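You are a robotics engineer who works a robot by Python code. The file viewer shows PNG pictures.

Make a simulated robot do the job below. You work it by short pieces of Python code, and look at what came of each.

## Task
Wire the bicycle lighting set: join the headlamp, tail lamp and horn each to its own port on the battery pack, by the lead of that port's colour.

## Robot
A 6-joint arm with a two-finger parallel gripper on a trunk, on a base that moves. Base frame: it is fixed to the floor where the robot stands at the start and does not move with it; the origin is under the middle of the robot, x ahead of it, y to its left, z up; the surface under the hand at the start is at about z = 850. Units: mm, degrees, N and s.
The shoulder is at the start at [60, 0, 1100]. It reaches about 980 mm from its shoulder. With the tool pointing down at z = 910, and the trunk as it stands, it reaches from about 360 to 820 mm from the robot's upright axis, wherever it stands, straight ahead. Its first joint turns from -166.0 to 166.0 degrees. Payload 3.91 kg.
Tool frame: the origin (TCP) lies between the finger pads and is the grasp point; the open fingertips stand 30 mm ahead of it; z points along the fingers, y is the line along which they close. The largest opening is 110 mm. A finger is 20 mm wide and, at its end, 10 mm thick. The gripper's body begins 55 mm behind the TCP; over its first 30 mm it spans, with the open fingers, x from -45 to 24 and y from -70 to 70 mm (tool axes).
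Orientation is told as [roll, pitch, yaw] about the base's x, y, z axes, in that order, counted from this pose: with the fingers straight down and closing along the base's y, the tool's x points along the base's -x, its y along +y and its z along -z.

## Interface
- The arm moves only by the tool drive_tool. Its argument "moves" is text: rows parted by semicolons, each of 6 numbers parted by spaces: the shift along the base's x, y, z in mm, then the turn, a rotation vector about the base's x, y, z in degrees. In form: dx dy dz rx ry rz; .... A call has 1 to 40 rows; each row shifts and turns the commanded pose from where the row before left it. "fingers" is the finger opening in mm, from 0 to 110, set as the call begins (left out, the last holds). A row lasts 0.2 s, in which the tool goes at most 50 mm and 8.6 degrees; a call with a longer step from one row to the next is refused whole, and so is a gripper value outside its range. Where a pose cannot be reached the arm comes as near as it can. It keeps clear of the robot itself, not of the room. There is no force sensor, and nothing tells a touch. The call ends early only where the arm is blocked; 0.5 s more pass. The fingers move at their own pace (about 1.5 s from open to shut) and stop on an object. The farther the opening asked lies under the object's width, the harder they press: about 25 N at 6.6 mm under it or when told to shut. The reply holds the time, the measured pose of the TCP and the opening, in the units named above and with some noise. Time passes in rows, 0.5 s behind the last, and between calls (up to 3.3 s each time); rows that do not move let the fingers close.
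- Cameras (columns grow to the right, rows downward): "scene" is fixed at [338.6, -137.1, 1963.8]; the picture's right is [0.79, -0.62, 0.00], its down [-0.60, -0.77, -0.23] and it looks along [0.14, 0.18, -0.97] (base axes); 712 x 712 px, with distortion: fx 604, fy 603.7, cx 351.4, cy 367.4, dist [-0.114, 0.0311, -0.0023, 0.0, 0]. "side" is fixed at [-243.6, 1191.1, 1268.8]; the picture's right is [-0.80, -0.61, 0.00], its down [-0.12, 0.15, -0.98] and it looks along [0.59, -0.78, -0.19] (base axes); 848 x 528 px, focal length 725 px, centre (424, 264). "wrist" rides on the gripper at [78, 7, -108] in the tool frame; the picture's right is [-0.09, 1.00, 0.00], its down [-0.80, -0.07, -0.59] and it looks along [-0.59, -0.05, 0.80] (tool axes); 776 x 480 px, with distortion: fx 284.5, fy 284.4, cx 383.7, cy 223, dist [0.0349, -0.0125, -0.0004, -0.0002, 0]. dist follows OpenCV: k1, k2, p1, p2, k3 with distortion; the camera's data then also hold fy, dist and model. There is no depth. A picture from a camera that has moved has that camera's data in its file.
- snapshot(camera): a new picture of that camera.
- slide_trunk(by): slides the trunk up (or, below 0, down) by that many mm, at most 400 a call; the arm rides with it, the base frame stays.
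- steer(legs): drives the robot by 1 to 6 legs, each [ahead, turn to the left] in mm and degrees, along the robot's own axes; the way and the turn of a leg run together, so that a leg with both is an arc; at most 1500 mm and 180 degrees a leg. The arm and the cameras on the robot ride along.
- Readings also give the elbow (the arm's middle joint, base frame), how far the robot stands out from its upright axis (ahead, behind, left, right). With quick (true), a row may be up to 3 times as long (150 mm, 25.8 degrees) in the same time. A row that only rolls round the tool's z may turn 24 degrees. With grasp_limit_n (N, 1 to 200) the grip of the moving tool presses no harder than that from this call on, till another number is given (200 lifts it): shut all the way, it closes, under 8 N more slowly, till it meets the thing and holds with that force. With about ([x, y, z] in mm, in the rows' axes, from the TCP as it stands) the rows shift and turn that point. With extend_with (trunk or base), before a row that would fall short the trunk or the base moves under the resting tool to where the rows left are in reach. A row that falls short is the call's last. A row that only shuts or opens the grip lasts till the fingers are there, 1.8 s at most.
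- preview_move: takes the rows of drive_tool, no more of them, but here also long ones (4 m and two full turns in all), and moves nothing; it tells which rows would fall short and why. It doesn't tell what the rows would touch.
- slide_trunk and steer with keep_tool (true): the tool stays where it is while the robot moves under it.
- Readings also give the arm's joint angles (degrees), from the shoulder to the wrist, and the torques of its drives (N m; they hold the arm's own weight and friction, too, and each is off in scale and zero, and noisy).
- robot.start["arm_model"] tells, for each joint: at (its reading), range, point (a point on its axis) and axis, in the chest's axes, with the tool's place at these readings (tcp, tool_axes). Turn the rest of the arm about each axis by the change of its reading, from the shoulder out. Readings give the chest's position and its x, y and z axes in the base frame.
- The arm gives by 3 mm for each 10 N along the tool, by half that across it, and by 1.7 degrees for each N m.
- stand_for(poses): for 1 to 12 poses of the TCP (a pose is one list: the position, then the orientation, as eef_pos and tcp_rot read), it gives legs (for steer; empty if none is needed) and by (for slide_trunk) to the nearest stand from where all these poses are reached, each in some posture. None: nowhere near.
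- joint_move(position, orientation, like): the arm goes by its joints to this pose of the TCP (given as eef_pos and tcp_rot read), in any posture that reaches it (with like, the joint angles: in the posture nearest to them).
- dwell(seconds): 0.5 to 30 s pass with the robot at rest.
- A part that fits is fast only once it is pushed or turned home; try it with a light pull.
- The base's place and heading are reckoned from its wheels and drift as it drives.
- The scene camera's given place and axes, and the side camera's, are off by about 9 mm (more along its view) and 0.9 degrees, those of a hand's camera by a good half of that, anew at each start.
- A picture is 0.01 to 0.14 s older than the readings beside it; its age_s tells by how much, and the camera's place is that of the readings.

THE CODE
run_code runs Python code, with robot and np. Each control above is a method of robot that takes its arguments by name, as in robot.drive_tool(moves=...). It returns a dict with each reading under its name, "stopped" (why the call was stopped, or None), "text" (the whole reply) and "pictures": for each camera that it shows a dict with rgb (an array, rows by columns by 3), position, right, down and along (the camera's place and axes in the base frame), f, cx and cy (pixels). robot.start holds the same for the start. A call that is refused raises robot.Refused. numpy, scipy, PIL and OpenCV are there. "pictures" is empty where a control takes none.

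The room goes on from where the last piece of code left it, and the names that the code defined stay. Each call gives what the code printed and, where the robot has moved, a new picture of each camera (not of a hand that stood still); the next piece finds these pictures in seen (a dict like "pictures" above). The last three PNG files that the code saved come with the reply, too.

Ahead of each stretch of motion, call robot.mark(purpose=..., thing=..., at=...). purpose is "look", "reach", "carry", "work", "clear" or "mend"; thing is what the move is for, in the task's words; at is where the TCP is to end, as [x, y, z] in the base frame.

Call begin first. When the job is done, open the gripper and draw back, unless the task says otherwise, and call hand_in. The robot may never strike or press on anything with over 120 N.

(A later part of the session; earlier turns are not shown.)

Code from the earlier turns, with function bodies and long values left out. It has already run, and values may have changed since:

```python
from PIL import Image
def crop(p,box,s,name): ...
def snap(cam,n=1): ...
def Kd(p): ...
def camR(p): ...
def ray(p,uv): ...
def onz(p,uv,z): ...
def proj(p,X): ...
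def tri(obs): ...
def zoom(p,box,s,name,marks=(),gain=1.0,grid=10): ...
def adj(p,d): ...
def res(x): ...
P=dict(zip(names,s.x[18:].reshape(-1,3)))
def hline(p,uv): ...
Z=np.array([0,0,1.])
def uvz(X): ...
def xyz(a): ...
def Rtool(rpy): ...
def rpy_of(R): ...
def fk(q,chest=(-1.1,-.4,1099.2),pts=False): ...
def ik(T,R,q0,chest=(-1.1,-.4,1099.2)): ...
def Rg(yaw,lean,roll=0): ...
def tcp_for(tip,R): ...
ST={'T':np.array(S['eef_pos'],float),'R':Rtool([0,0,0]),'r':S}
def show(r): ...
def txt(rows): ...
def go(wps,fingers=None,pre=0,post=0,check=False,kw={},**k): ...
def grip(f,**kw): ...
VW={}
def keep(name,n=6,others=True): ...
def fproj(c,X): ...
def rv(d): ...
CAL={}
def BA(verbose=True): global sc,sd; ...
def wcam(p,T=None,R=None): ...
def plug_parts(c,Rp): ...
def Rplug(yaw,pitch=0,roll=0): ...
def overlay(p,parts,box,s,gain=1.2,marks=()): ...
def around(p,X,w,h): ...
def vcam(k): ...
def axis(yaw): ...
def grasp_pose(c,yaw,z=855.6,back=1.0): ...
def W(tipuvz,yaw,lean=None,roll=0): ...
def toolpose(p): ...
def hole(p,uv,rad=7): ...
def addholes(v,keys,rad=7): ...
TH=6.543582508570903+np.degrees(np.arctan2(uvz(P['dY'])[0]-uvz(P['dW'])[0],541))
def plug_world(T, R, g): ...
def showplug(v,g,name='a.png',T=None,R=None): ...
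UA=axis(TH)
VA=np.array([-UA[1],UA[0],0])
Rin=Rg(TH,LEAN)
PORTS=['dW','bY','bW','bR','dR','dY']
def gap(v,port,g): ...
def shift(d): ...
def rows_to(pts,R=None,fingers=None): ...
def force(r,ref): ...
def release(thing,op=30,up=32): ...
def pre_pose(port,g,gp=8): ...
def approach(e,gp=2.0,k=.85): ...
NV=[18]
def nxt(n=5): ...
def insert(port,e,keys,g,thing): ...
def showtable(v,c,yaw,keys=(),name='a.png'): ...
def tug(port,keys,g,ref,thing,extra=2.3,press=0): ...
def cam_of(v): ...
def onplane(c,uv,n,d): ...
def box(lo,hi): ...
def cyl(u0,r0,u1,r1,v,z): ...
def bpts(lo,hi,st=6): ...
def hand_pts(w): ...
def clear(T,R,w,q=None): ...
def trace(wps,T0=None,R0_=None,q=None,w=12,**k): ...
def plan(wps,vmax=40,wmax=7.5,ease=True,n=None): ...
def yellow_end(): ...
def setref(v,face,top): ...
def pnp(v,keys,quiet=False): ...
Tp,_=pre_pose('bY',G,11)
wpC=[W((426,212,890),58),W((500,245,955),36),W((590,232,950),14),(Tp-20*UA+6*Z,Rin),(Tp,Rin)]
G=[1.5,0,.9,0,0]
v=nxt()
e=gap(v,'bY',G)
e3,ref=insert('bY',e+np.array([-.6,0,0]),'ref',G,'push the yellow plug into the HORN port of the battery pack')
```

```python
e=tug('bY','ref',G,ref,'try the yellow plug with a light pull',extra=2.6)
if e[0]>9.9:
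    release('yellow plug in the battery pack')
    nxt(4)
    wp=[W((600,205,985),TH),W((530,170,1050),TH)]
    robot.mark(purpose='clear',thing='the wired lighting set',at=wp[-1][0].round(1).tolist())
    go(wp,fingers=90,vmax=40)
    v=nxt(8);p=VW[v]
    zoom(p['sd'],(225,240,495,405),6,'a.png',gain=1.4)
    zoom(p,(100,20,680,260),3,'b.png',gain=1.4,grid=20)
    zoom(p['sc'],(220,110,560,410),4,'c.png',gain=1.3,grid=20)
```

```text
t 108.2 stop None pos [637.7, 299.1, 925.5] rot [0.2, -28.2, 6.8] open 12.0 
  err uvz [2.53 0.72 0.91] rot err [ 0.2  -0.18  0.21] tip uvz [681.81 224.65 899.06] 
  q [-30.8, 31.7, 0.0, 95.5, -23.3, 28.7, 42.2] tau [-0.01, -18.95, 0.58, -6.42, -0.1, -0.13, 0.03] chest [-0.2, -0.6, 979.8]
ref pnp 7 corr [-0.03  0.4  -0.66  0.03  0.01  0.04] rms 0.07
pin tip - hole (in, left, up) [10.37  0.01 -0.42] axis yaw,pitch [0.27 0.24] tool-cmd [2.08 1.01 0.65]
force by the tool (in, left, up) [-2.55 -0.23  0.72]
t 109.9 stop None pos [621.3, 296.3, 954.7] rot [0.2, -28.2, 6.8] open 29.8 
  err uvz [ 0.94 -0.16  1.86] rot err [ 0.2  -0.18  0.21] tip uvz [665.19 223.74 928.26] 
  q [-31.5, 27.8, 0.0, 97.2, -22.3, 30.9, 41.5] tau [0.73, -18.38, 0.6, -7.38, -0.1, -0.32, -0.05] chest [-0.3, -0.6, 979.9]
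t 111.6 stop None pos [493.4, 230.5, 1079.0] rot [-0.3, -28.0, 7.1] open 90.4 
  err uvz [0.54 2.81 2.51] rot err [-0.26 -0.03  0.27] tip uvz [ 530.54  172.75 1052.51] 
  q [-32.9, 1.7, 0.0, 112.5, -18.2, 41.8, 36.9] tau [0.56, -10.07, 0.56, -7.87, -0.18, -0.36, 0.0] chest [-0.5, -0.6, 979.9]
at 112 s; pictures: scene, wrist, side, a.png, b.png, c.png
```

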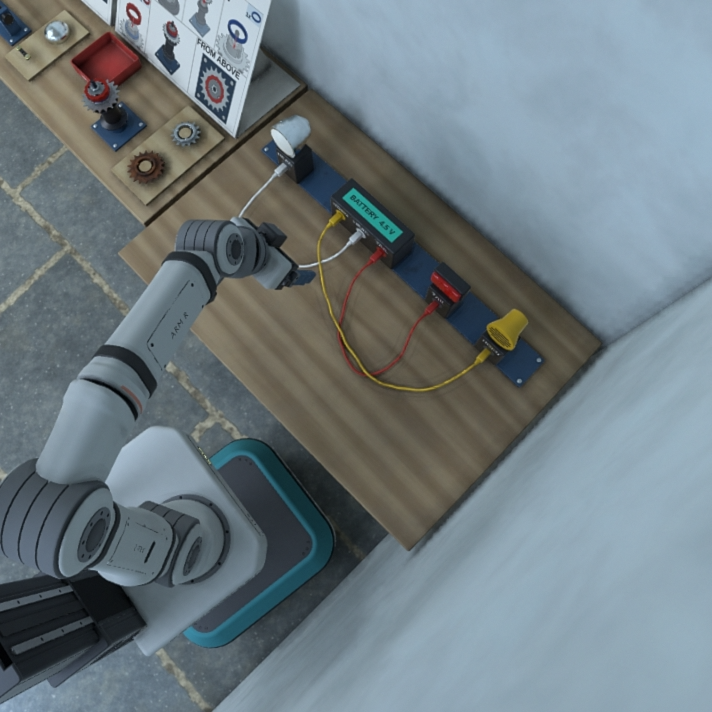

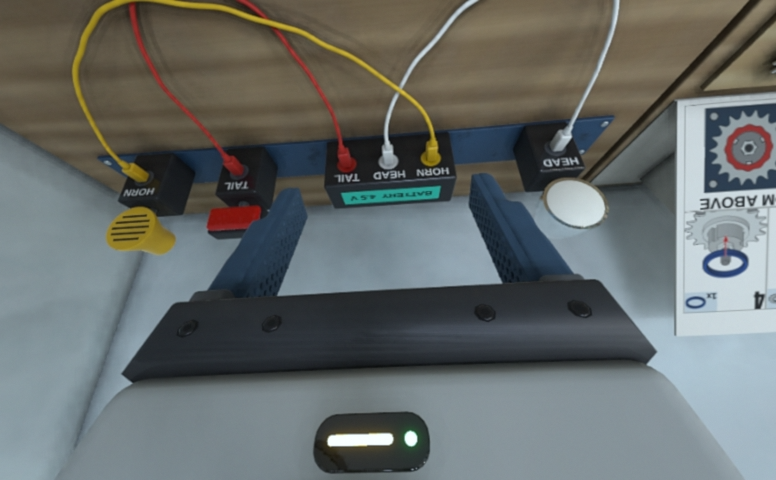

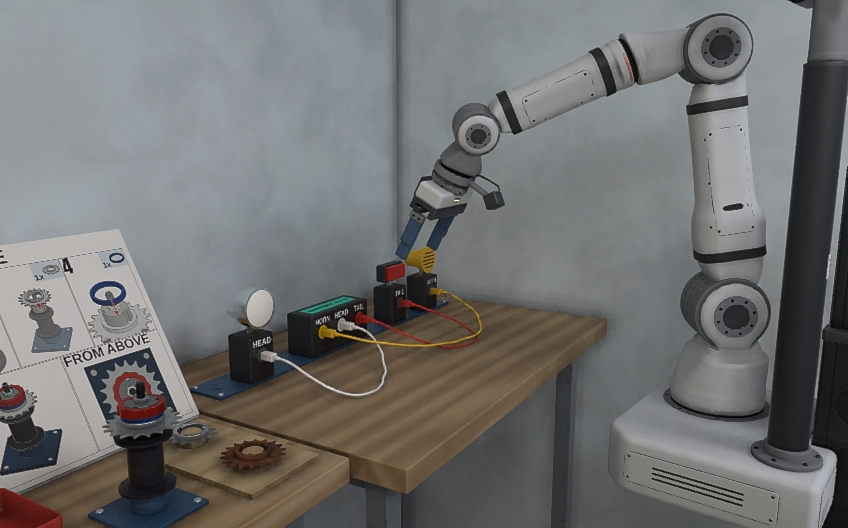

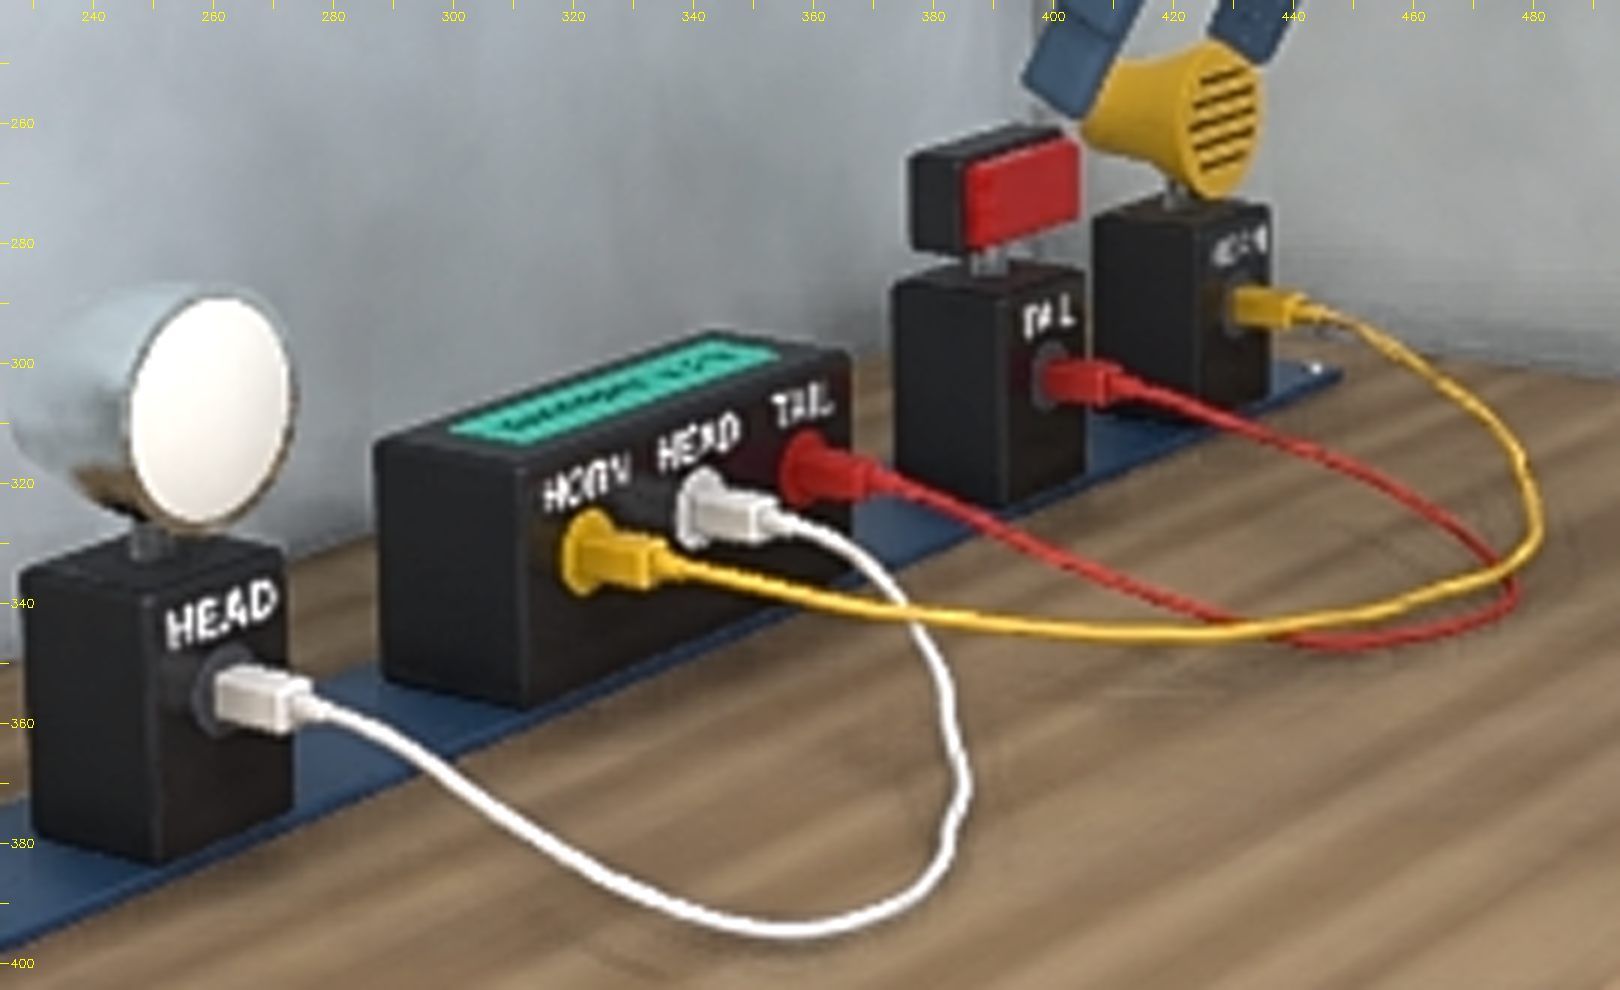

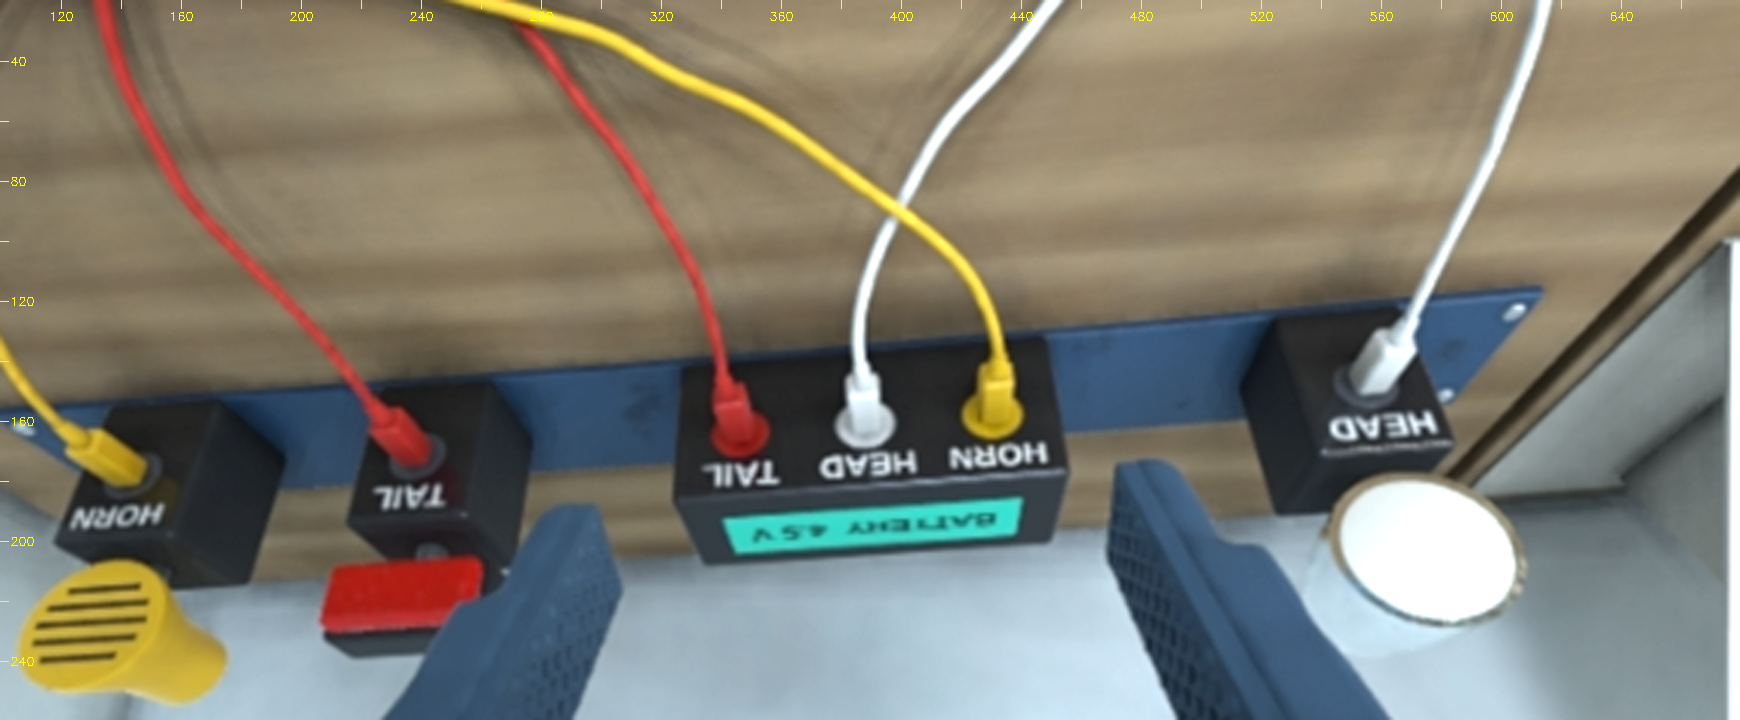

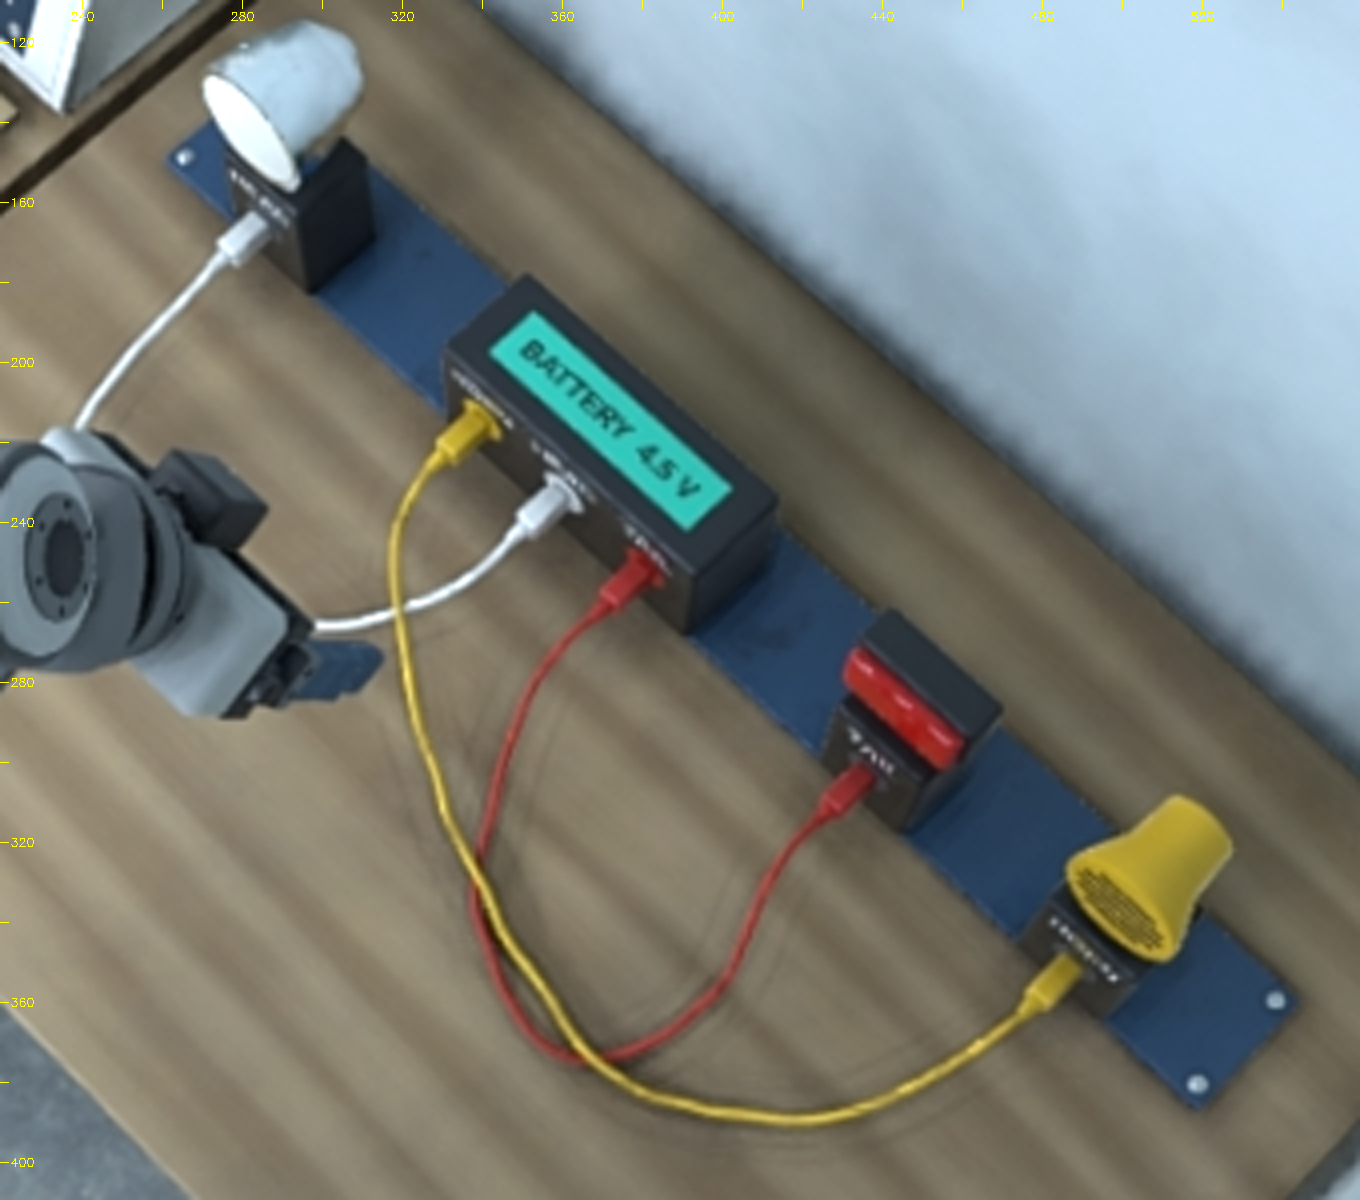

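```python
print(NV)
vv=[k for k in VW if 'pnp' in VW[k]];print(vv[-22:])
def seated(c,k,n=70,s=8):
    cc=P[k]-12.5*UA;return overlay(c,plug_parts(cc,Rplug(TH))[:1],around(c,cc,n,n),s,gain=1.6)
cY=cam_of(str(NV[0]-2));cH=cam_of([k for k in vv if abs(uvz(VW[k]['Tc'])[1]+161)<4 and uvz(VW[k]['Tc'])[0]<700 and VW[k]['Tc'][2]<930 and uvz(VW[k]['Tc'])[0]>660][-1])
Image.fromarray(np.vstack([np.hstack([seated(cY,'bR'),seated(cY,'bW')]),np.hstack([seated(cY,'dW'),seated(cH,'dR')])])).save('a.png')
d_=adj(snap('side',8),CAL['x'][6:12])
A=[seated(d_,k,30,16) for k in PORTS];Image.fromarray(np.vstack([np.hstack(A[:3]),np.hstack(A[3:])])).save('b.png')
```

```text
[65]
['34', '36', '37', '38', '39', '40', '42', '43', '44', '45', '51', '52', '53', '54', '55', '56', '57', '59', '60', '61', '62', '63']
at 112 s; pictures: a.png, b.png
```

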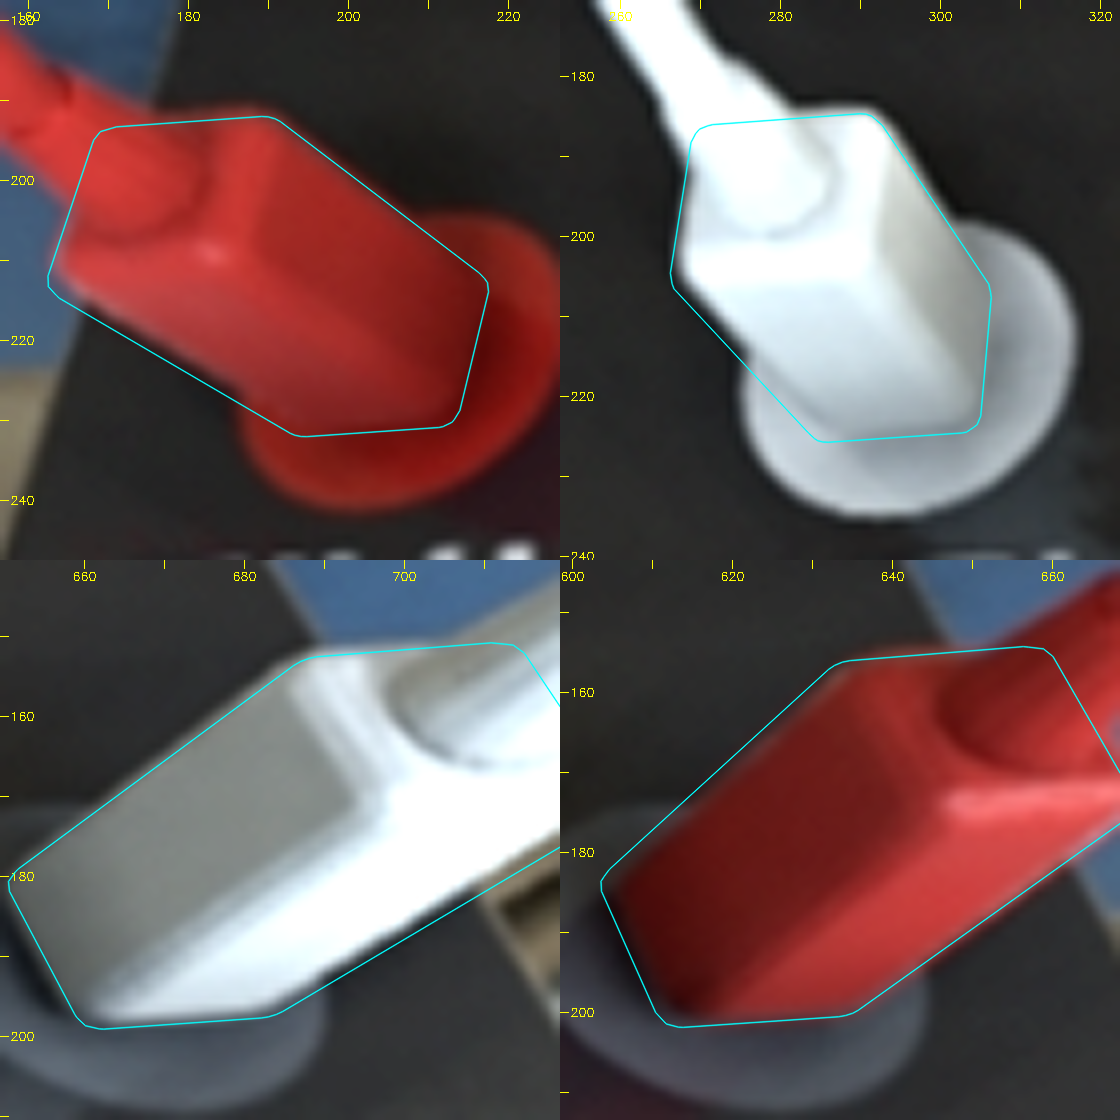

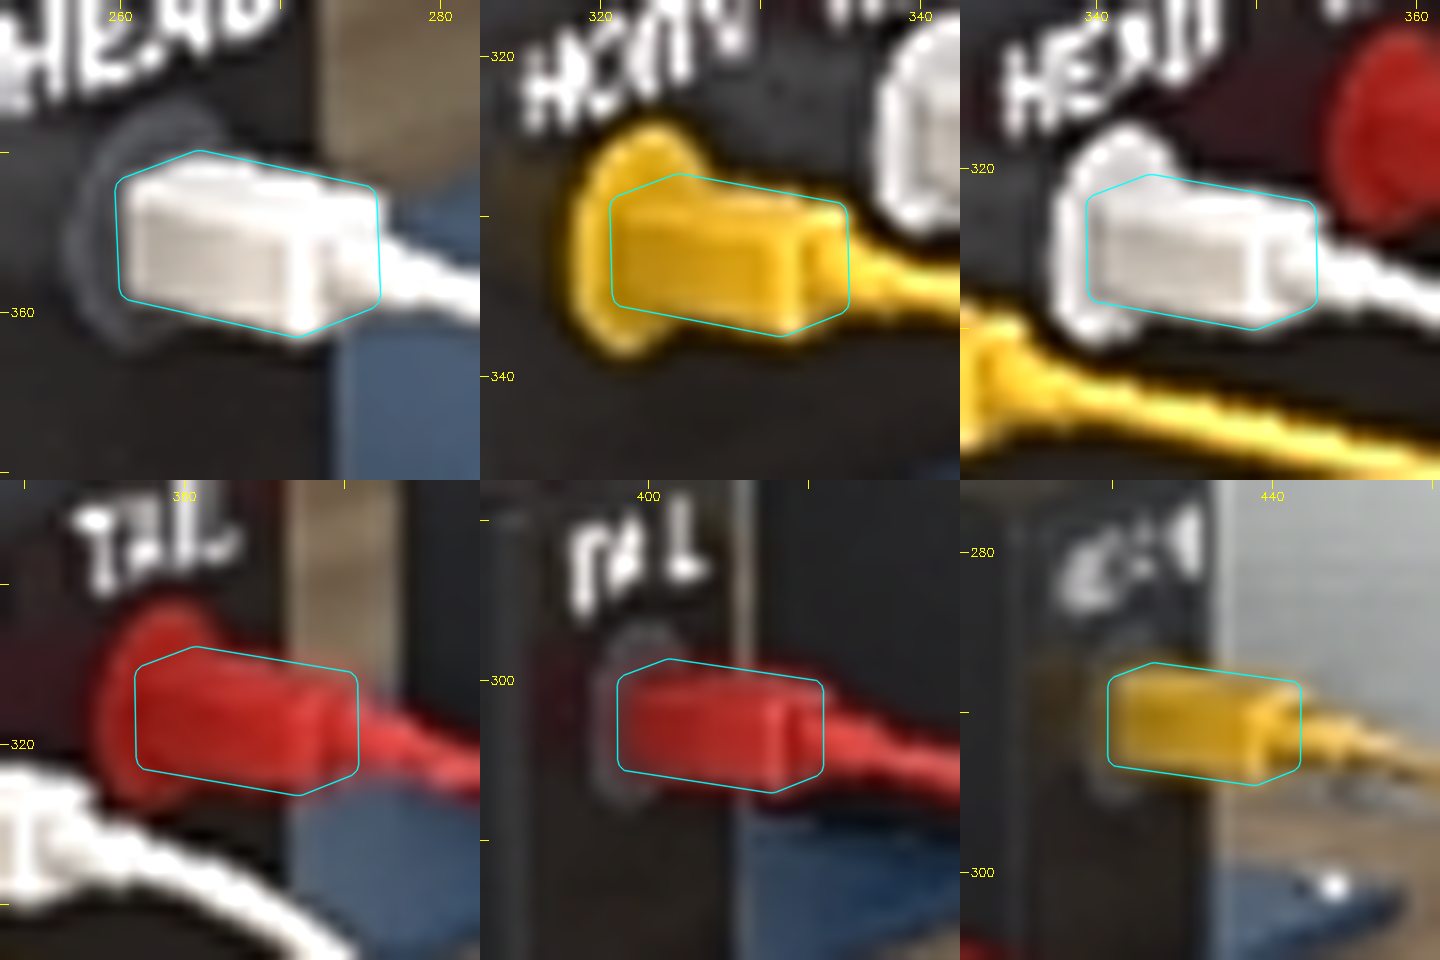

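```python
def seated2(c,k,n=80,s=9,gain=2.2):
    cc=P[k]-12.5*UA;an=np.arange(0,6.28,.1);ring=np.array([P[k]+.3*UA+12*(np.cos(a)*VA+np.sin(a)*Z) for a in an])
    return overlay(c,plug_parts(cc,Rplug(TH))[:1]+[ring],around(c,P[k]-7*UA,n,n),s,gain=gain)
c28=cam_of('28');c61=cam_of('61')
Image.fromarray(np.vstack([np.hstack([seated2(cH,'dR'),seated2(cY,'dW',gain=1.6)]),np.hstack([seated2(c28,'dR'),seated2(cam_of('21'),'bR')])])).save('a.png')
```

```text
at 112 s; pictures: a.png
```

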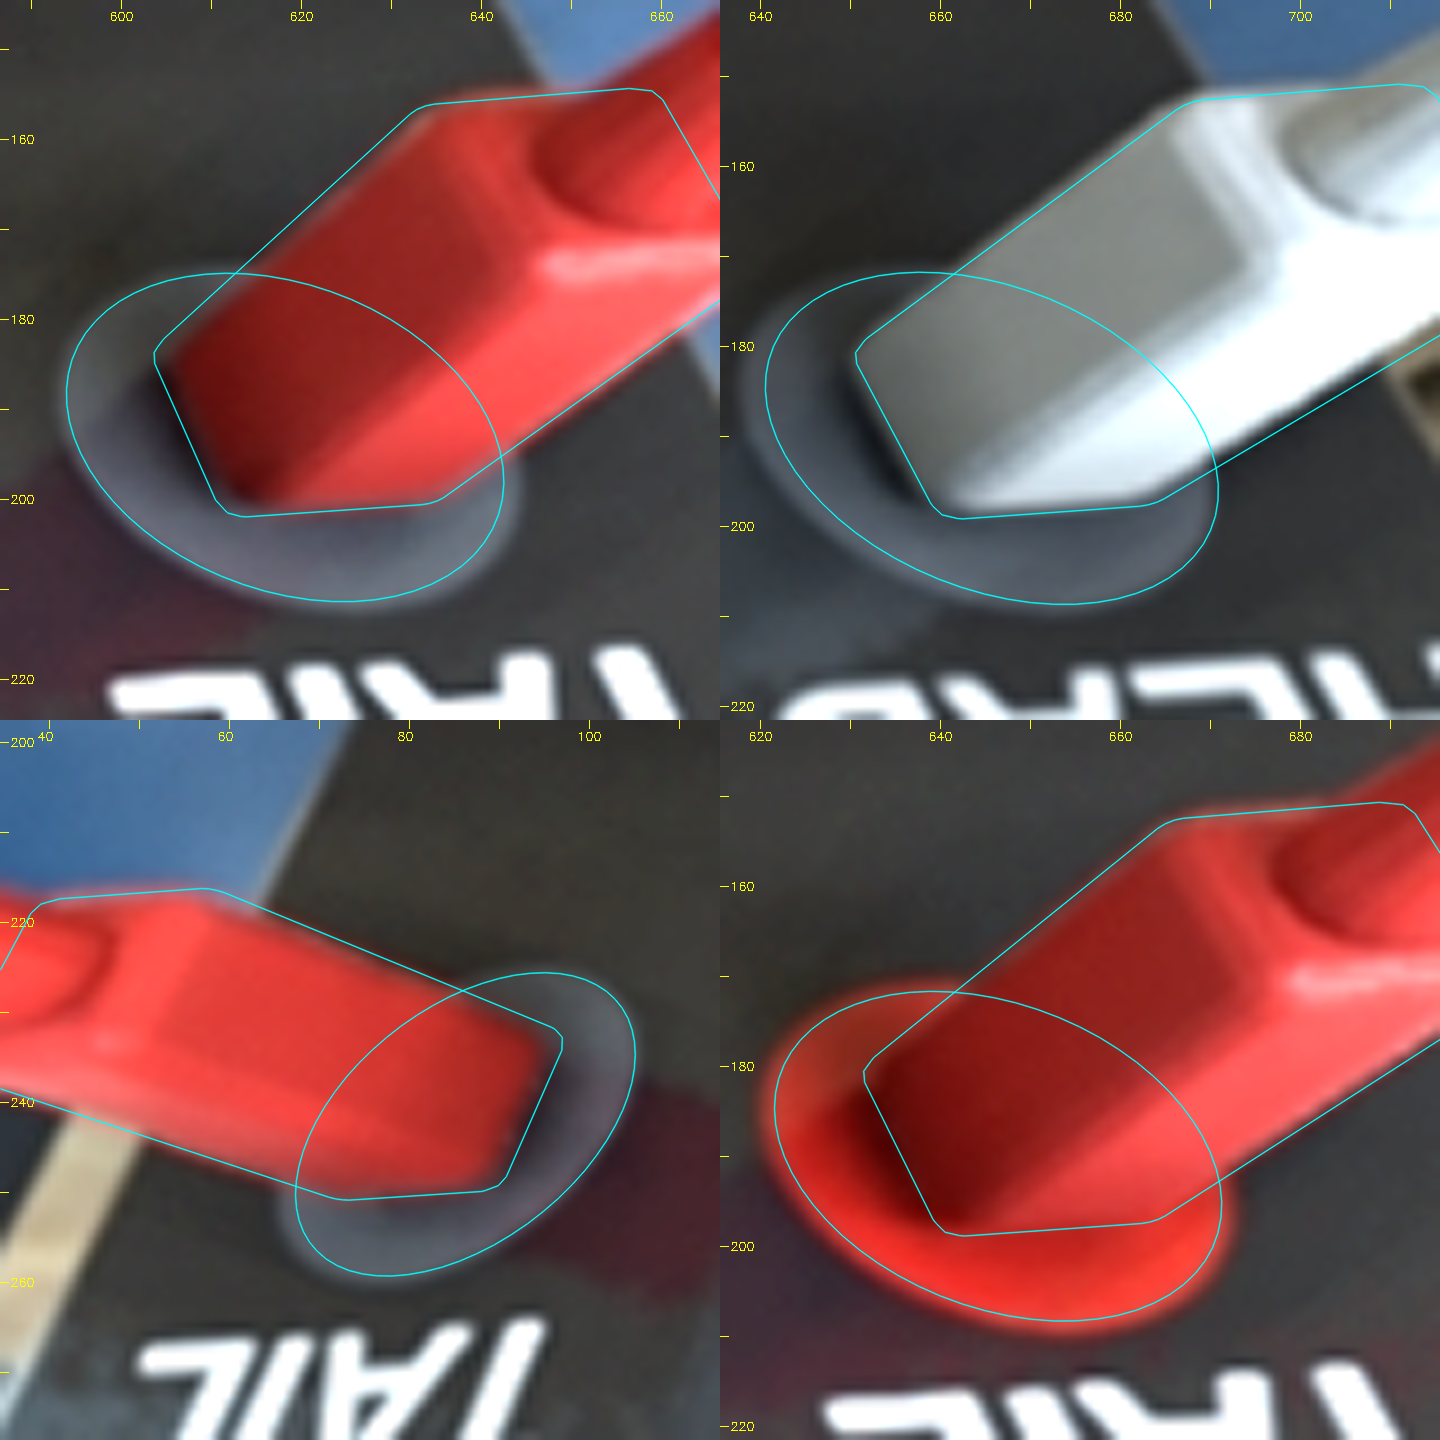

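Request:
hand_in()

```text
Handed in.
```

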